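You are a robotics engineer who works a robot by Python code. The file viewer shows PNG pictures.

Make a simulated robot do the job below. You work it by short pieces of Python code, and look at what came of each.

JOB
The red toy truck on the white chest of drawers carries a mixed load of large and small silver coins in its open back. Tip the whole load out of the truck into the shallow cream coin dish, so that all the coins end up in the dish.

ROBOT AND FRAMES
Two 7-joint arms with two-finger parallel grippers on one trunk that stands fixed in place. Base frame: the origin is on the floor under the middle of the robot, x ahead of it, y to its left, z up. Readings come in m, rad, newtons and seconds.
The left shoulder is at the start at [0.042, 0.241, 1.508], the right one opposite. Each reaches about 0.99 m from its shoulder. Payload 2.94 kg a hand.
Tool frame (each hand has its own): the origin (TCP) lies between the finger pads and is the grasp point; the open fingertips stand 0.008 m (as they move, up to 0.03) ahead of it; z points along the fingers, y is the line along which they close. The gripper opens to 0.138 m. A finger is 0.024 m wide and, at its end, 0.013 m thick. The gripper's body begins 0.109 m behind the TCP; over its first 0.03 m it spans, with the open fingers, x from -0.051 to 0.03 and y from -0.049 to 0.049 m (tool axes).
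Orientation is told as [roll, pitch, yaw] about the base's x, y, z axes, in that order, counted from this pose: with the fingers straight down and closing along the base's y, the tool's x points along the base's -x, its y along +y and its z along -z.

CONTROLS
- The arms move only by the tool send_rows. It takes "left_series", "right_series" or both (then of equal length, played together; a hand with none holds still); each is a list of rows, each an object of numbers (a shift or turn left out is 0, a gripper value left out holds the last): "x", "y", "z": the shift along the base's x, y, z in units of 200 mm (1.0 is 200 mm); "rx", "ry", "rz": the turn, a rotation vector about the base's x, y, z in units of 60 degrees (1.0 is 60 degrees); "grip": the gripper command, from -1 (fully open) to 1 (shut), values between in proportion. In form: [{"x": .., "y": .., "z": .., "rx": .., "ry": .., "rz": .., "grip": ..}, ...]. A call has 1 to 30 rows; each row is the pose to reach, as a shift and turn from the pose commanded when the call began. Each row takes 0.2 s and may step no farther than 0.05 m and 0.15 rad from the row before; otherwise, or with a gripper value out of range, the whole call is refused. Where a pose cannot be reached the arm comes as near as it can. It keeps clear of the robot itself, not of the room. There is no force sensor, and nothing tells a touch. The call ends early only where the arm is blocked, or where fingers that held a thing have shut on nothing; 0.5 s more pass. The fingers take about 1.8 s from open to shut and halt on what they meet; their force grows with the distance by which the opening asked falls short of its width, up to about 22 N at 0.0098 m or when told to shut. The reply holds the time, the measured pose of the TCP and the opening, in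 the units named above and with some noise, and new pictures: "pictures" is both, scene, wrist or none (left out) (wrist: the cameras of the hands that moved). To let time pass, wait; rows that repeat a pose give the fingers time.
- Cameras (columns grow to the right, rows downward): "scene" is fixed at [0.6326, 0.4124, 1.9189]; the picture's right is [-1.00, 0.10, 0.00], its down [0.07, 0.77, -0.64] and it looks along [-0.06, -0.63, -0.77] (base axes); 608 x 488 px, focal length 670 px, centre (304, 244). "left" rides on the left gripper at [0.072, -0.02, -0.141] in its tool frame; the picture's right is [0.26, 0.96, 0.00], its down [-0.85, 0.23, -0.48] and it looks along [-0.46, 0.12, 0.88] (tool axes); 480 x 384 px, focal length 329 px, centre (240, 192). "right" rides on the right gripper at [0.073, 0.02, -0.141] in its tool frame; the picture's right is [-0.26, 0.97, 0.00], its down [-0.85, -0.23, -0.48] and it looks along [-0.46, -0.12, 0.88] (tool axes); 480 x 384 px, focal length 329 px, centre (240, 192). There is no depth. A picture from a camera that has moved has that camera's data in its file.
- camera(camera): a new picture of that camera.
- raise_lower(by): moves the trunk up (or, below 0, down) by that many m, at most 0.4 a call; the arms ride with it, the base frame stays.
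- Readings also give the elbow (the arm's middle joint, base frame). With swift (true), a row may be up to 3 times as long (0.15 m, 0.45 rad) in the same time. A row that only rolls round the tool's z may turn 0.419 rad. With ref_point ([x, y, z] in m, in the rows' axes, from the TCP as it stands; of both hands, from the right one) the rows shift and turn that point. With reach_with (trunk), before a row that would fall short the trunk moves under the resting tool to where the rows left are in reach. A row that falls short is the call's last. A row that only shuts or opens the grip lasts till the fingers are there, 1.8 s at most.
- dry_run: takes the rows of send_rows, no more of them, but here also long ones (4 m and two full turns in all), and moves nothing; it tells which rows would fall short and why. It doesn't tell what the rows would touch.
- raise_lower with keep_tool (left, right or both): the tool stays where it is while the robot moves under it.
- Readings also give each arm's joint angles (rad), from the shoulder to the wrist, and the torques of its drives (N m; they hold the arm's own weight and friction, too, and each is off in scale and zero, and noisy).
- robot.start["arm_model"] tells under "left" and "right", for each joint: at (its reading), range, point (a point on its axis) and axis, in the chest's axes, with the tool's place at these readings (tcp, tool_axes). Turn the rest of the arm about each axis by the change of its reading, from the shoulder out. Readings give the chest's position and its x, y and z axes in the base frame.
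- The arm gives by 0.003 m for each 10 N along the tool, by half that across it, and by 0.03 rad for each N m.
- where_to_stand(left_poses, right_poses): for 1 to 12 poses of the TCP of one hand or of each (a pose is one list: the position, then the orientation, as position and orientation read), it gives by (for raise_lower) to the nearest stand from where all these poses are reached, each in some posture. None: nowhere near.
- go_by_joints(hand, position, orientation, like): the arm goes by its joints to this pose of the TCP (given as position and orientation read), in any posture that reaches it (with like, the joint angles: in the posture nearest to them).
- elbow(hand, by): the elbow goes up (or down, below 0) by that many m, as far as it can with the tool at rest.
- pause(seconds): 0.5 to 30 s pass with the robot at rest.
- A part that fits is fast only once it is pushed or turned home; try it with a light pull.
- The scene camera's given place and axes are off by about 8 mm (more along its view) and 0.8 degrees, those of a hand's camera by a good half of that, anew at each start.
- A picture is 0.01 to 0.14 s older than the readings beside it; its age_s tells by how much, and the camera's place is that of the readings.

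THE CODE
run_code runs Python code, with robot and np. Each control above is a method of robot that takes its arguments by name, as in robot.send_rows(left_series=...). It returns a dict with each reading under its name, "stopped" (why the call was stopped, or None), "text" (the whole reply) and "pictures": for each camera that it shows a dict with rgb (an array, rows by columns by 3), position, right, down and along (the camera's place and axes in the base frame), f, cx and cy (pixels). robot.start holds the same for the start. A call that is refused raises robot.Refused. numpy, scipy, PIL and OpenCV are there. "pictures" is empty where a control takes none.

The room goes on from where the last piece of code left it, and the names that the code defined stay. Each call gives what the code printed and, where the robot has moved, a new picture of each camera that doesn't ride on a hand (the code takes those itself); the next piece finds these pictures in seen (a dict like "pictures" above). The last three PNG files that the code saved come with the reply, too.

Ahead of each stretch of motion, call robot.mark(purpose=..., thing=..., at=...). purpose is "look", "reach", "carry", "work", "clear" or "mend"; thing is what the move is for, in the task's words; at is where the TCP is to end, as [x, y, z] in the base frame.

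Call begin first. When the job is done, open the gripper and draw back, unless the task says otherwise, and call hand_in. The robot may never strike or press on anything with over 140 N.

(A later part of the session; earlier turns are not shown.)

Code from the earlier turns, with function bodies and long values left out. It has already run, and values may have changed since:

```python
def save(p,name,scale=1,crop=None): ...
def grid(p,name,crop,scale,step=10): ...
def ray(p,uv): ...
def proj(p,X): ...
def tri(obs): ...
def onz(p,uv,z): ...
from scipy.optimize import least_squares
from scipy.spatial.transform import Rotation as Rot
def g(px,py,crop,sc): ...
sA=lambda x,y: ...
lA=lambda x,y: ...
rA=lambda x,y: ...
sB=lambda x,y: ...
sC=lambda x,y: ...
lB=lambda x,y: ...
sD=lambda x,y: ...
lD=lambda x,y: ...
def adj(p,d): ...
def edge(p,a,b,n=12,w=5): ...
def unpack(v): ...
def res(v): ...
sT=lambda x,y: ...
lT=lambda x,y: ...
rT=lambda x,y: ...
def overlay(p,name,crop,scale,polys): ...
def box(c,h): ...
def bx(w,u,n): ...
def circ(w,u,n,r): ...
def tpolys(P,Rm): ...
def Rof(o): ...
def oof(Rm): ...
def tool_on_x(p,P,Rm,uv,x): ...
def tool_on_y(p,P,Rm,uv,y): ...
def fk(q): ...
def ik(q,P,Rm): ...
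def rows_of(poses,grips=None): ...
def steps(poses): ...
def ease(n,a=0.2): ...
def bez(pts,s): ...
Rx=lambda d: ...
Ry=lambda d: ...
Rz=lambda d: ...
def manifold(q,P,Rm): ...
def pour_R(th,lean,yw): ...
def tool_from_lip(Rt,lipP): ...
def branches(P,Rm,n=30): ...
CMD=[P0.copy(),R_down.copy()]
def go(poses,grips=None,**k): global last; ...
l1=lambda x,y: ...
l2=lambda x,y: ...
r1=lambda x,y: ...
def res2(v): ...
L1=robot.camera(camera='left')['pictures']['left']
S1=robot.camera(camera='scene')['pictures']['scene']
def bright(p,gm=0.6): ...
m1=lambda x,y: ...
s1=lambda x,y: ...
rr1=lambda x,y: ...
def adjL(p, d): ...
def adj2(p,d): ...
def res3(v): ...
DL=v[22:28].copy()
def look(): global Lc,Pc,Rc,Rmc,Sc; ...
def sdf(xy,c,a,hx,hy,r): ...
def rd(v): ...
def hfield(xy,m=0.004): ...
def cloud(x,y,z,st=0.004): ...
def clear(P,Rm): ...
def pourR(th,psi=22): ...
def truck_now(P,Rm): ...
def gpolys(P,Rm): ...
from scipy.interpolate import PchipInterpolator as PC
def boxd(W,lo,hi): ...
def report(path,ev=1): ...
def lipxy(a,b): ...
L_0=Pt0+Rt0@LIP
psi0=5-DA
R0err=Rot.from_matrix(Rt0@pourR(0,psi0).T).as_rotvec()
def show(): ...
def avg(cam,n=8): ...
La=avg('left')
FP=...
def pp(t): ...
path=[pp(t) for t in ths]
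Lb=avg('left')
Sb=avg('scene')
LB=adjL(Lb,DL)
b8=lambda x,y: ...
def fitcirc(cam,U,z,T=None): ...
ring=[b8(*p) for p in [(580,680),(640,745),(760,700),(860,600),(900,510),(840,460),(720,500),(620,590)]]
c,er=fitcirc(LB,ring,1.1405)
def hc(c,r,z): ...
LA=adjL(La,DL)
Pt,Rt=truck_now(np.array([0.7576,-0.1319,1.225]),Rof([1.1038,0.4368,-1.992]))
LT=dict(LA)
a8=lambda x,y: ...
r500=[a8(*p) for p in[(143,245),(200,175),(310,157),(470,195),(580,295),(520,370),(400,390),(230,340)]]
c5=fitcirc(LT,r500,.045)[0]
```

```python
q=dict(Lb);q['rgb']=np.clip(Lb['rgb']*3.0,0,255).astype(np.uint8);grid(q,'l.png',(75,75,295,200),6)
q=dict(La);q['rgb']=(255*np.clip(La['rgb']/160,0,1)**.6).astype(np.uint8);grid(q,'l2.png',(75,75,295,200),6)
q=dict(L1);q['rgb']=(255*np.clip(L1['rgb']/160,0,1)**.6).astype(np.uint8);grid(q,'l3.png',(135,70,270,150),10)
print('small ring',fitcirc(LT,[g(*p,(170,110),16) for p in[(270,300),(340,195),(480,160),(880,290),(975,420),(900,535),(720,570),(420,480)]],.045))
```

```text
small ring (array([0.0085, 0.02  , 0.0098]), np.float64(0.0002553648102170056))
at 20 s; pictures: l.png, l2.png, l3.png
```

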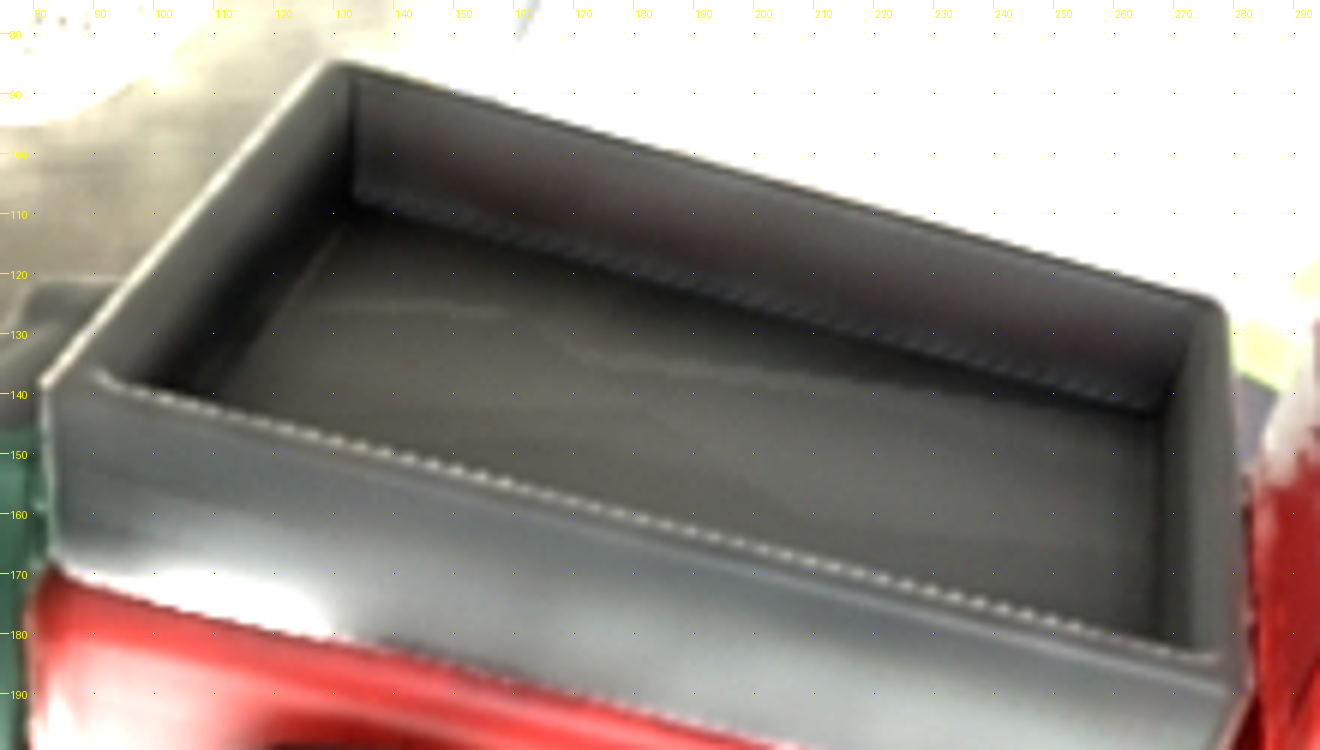

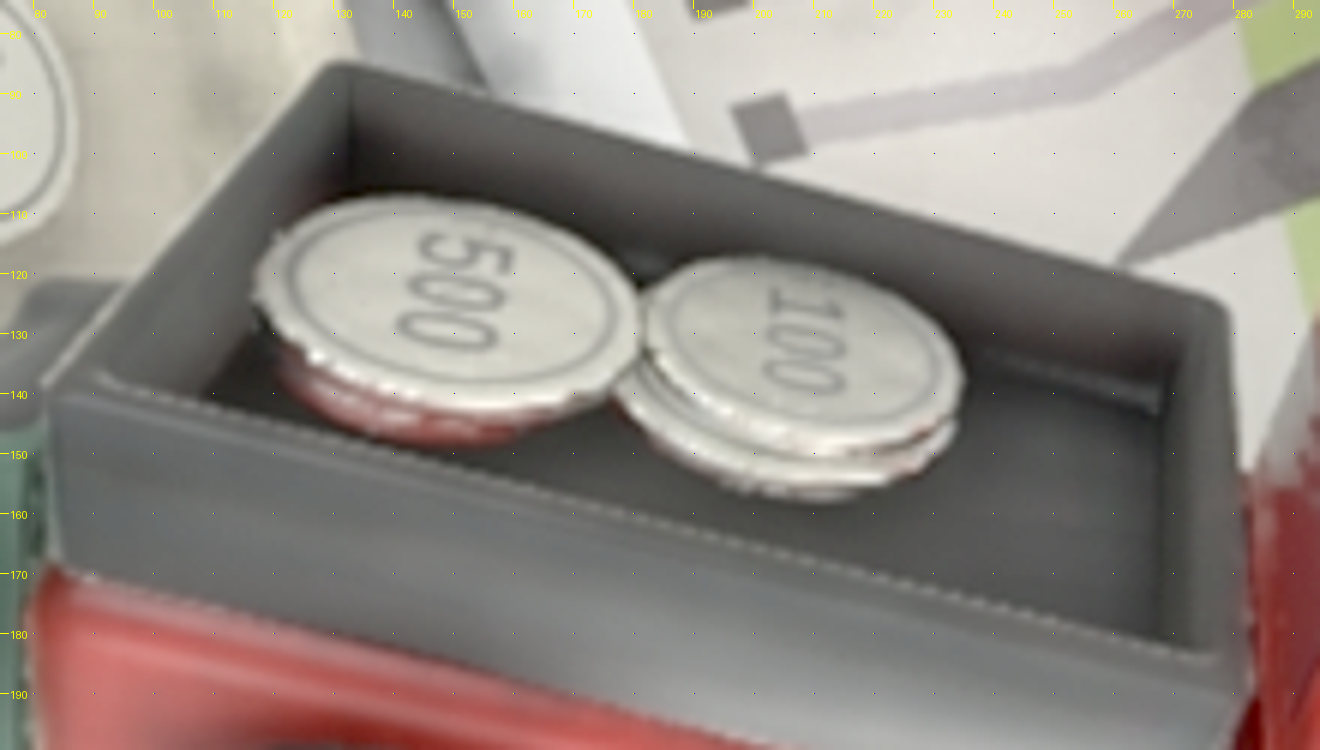

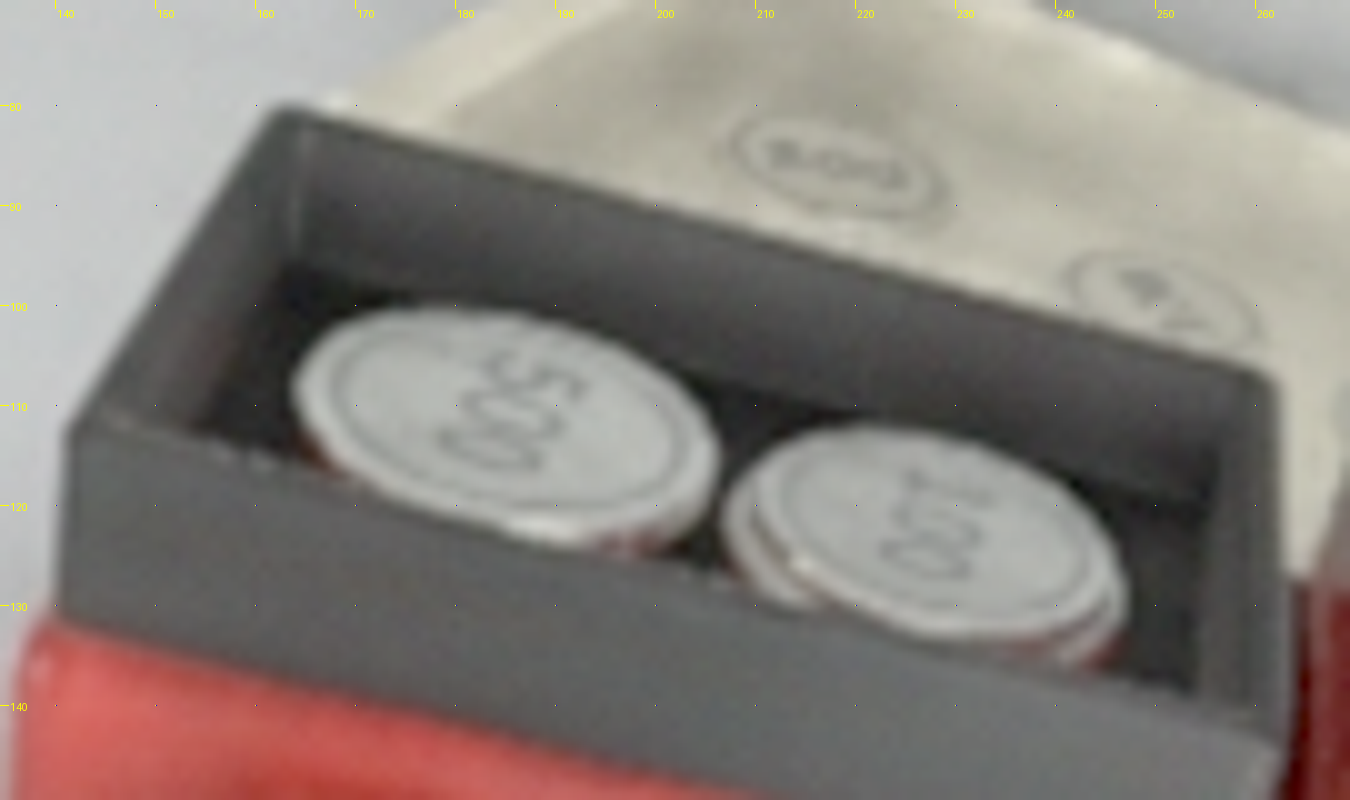

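```python
k0=FP(115)
keys=np.array([np.r_[k0[:3],115,k0[3]],np.r_[lipxy(-0.002,-0.004)+[0,0,1.190],92,21],np.r_[lipxy(-0.018,0.018)+[0,0,1.212],56,16],np.r_[L_0+[0.055,-0.012,0.042],20,15],np.r_[L_0+[0.012,-0.002,0.036],2,psi0],np.r_[L_0+[0,0,0.014],0,psi0],np.r_[L_0+[0,0,0.0],0,psi0]])
F=PC([0,0.16,0.34,0.52,0.69,0.85,1],keys)
path=[tool_from_lip(Rot.from_rotvec(R0err*s).as_matrix()@pourR(*F(s)[3:]),F(s)[:3]) for s in ease(30,0.1)]
report(path,2);t=robot.dry_run(left_series=rows_of(path))['text'];print(t)
if t.startswith('every') and steps(path)[1]<0.15 and min(clear(*p)[0] for p in path[:-5])>0.009:
    robot.mark(purpose='carry',thing='red toy truck',at=path[-1][0].tolist())
    go(path);look();show()
```

```text
0 th 114 lip [ 0.751 -0.091  1.165] clr 0.0132 bag 0.102 lion 0.106 pic 0.032 bino 0.035 pot 0.069
2 th 108 lip [ 0.751 -0.086  1.174] clr 0.0194 bag 0.096 lion 0.109 pic 0.038 bino 0.048 pot 0.074
4 th 97 lip [ 0.751 -0.079  1.186] clr 0.0274 bag 0.087 lion 0.113 pic 0.048 bino 0.074 pot 0.086
6 th 84 lip [ 0.75  -0.07   1.196] clr 0.0329 bag 0.078 lion 0.111 pic 0.058 bino 0.098 pot 0.102
8 th 69 lip [ 0.745 -0.059  1.205] clr 0.0317 bag 0.067 lion 0.108 pic 0.070 bino 0.123 pot 0.113
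10 th 54 lip [ 0.738 -0.049  1.213] clr 0.0321 bag 0.053 lion 0.102 pic 0.078 bino 0.126 pot 0.127
12 th 37 lip [ 0.723 -0.038  1.221] clr 0.0312 bag 0.044 lion 0.085 pic 0.092 bino 0.119 pot 0.148
14 th 23 lip [ 0.702 -0.029  1.227] clr 0.0326 bag 0.047 lion 0.062 pic 0.110 bino 0.111 pot 0.152
16 th 12 lip [ 0.682 -0.023  1.226] clr 0.0290 bag 0.055 lion 0.047 pic 0.125 bino 0.102 pot 0.147
18 th 4 lip [ 0.662 -0.019  1.223] clr 0.0287 bag 0.067 lion 0.036 pic 0.139 bino 0.093 pot 0.143
20 th 1 lip [ 0.651 -0.017  1.218] clr 0.0192 bag 0.076 lion 0.035 pic 0.147 bino 0.089 pot 0.143
22 th 0 lip [ 0.644 -0.016  1.207] clr 0.0211 bag 0.088 lion 0.036 pic 0.150 bino 0.087 pot 0.143
24 th 0 lip [ 0.642 -0.015  1.197] clr 0.0110 bag 0.097 lion 0.037 pic 0.149 bino 0.086 pot 0.143
26 th 0 lip [ 0.642 -0.015  1.19 ] clr 0.0037 bag 0.102 lion 0.037 pic 0.147 bino 0.086 pot 0.143
28 th 0 lip [ 0.642 -0.015  1.186] clr -0.0004 bag 0.103 lion 0.037 pic 0.146 bino 0.086 pot 0.143
29 th 0 lip [ 0.642 -0.015  1.185] clr -0.0008 bag 0.103 lion 0.037 pic 0.146 bino 0.086 pot 0.143
(np.float64(0.012544857165575683), 0.14213277510181416)
every row is in reach
stopped None t 26.1
cmd [ 0.6396 -0.0758  1.16  ] [ 0.      1.3614 -3.0543]
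pos [0.6383, -0.0751, 1.1607] rot err [ 0.0003  0.0034 -0.0007] gap 0.1248
q [1.602, 0.106, -2.238, 1.614, 0.335, -1.614, -0.555] tau [25.76, 6.68, 8.97, -2.21, -1.35, -1.69, 0.13] elbow [0.4038, 0.1498, 1.4657]
at 26 s; pictures: scene, l.png, s.png, r.png
```

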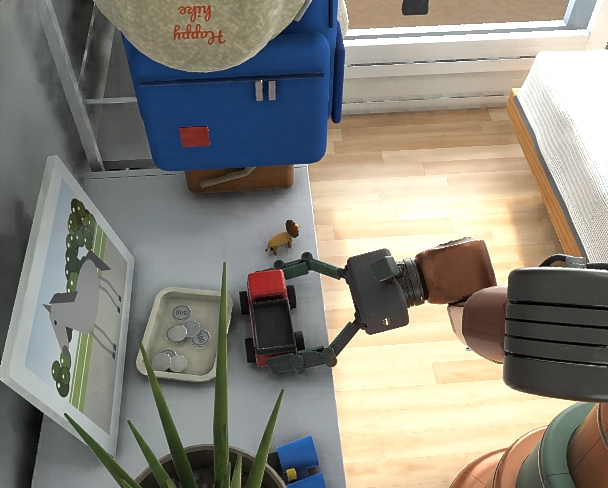

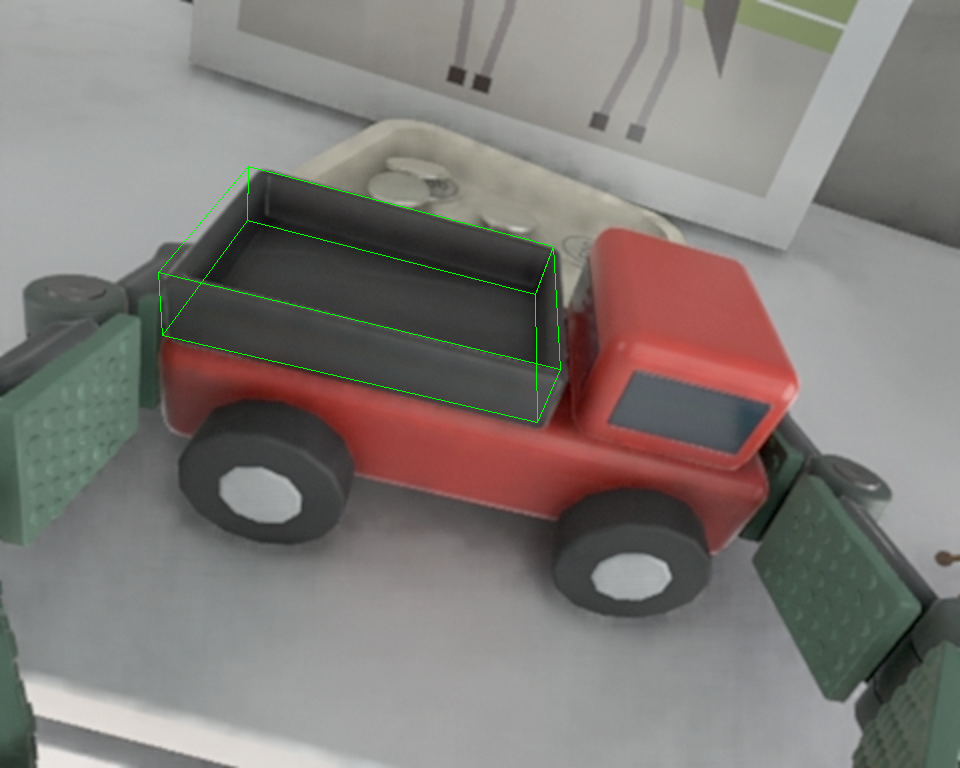

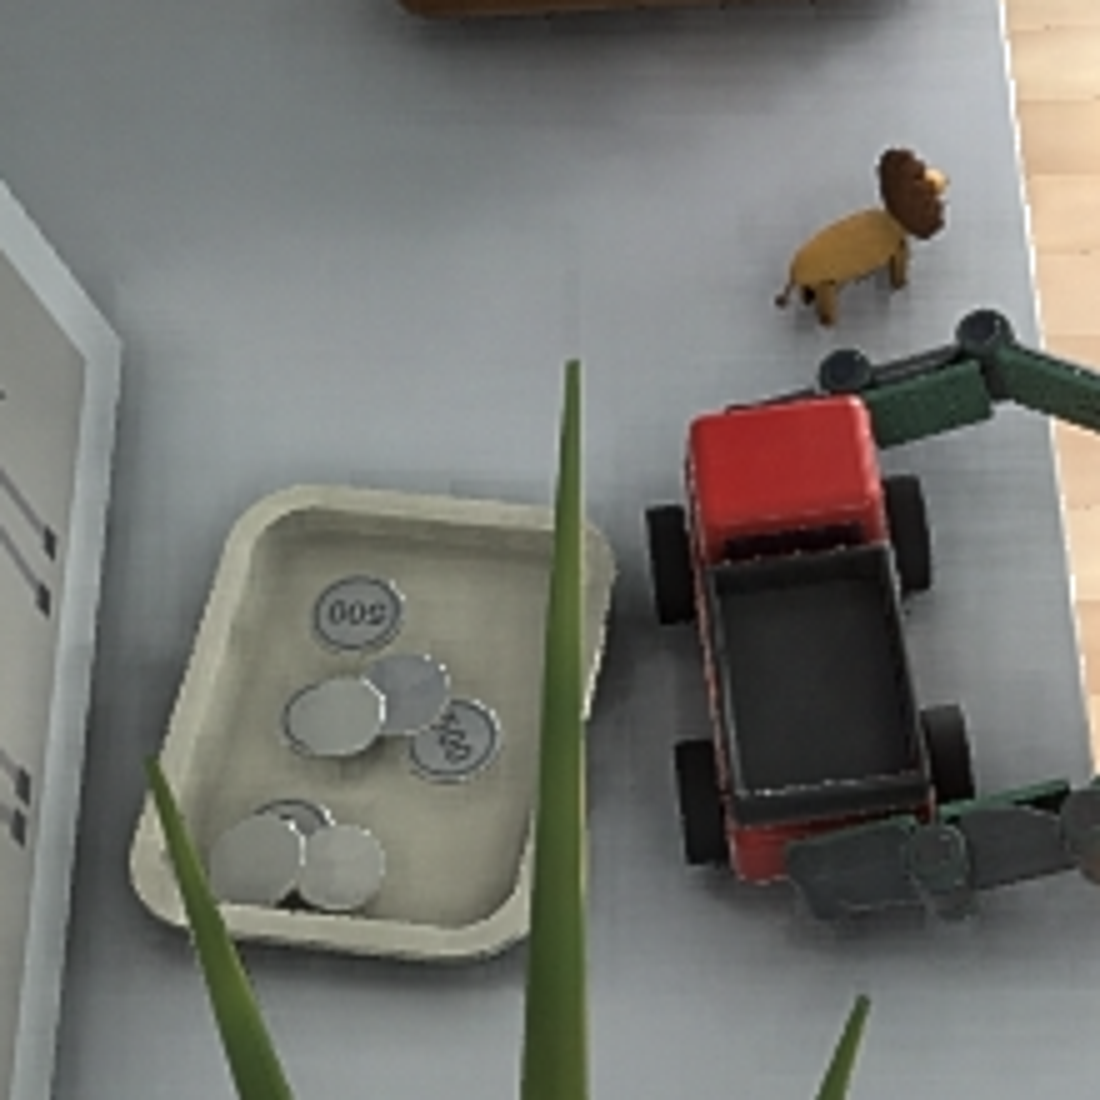

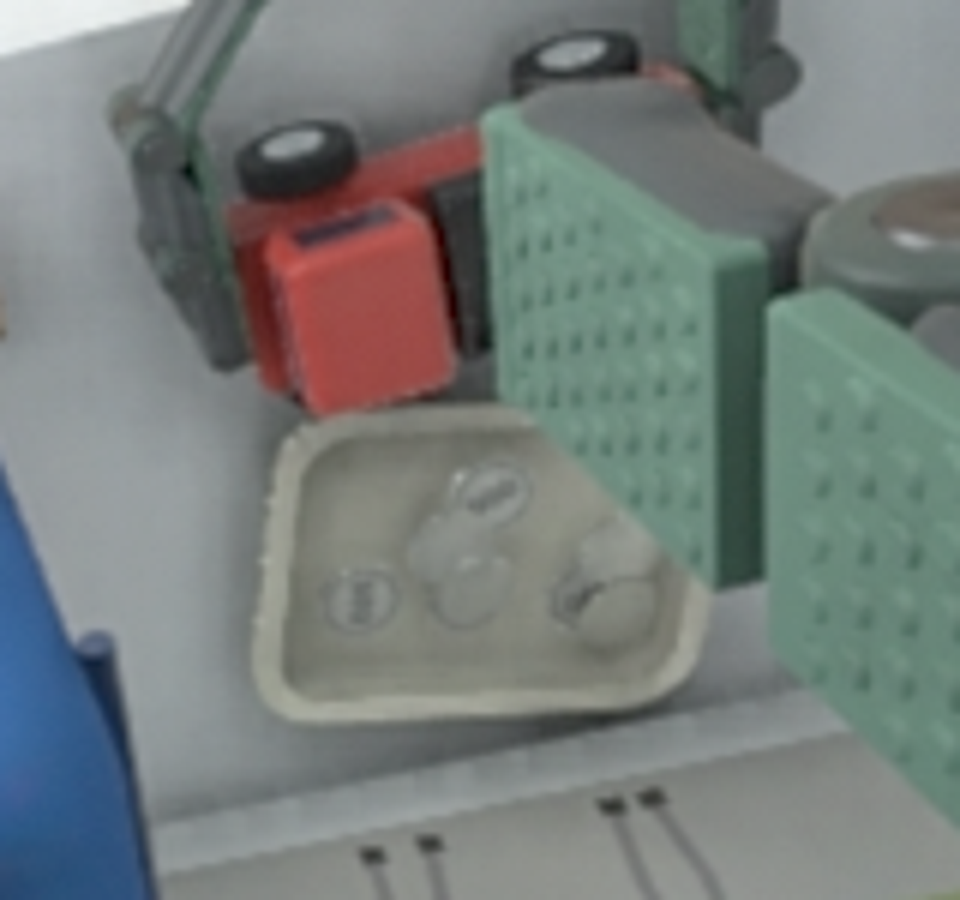

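```python
A=CMD[0].copy();Rk=CMD[1].copy();B=A-Rk[:,2]*0.12+[0,0,0.025]
robot.mark(purpose='clear',thing='red toy truck',at=B.tolist())
path=[(A,Rk)]+[(bez([A,A-Rk[:,2]*0.07,B],s),Rk) for s in ease(9,0.3)]
go(path,[-1.0]*len(path));look()
Sf=avg('scene');Lf=avg('left')
save(bright(Lf,.7),'l.png',2);save(Sf,'s.png',6,(120,250,320,400))
d=np.abs(Sf['rgb'].astype(int)-S1['rgb'].astype(int)).clip(0,63)*4;save(d.astype(np.uint8),'d.png',2)
```

```text
stopped None t 28.7
cmd [ 0.5227 -0.086   1.2099] [ 0.      1.3614 -3.0543]
pos [0.5226, -0.087, 1.2089] rot err [0.0005 0.0064 0.0002] gap 0.138
q [1.66, 0.086, -2.124, 1.955, 0.422, -1.948, -0.517] tau [22.81, 5.78, 9.09, 0.31, -1.14, -1.41, -0.01] elbow [0.4001, 0.1363, 1.4857]
at 29 s; pictures: scene, l.png, s.png, d.png
```

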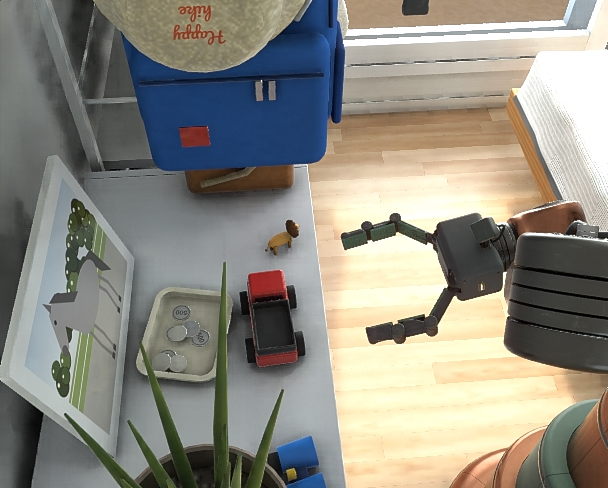

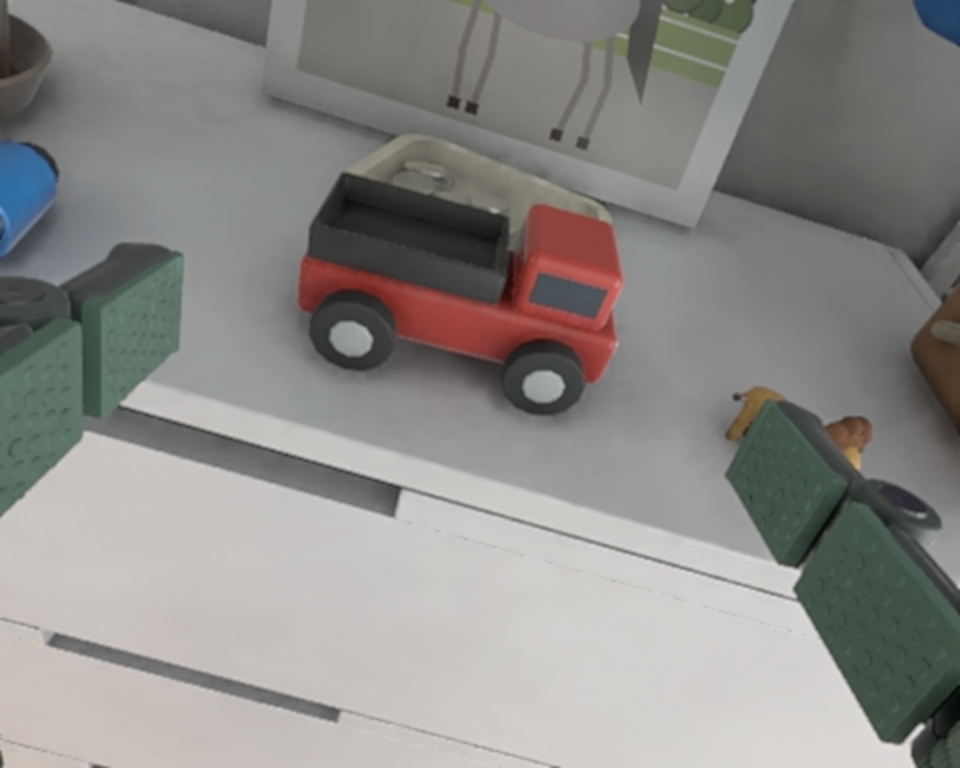

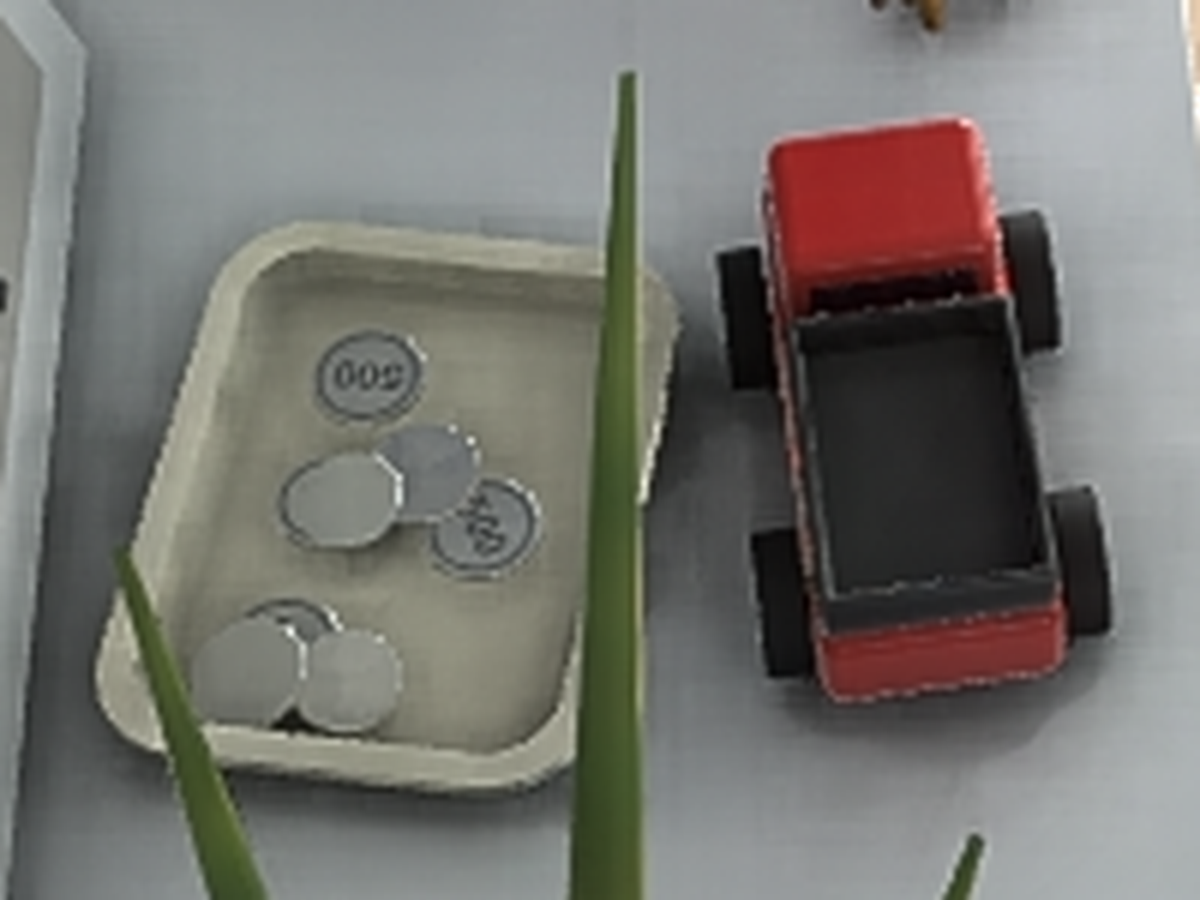

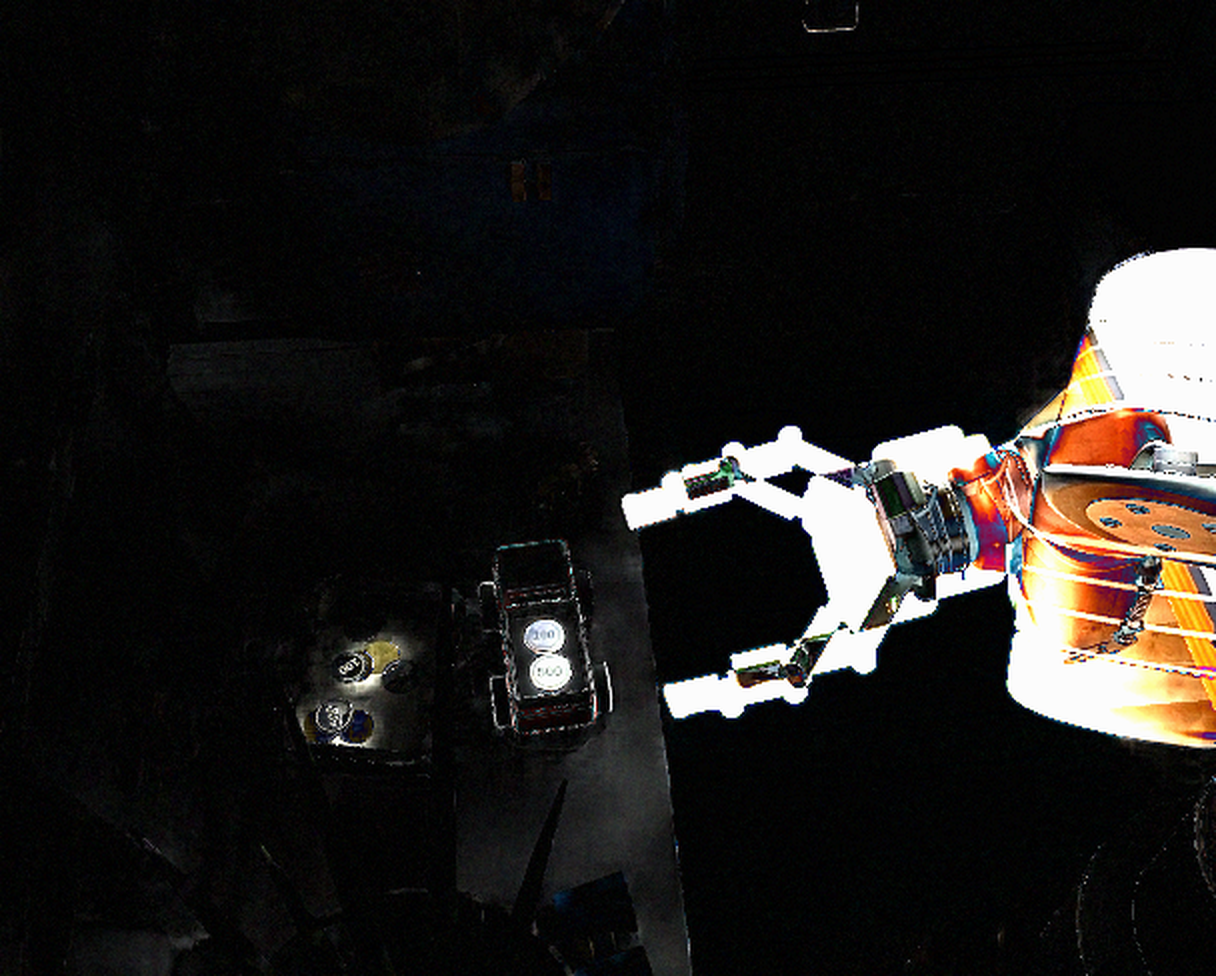

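Request:
hand_in()

```text
Handed in.
```

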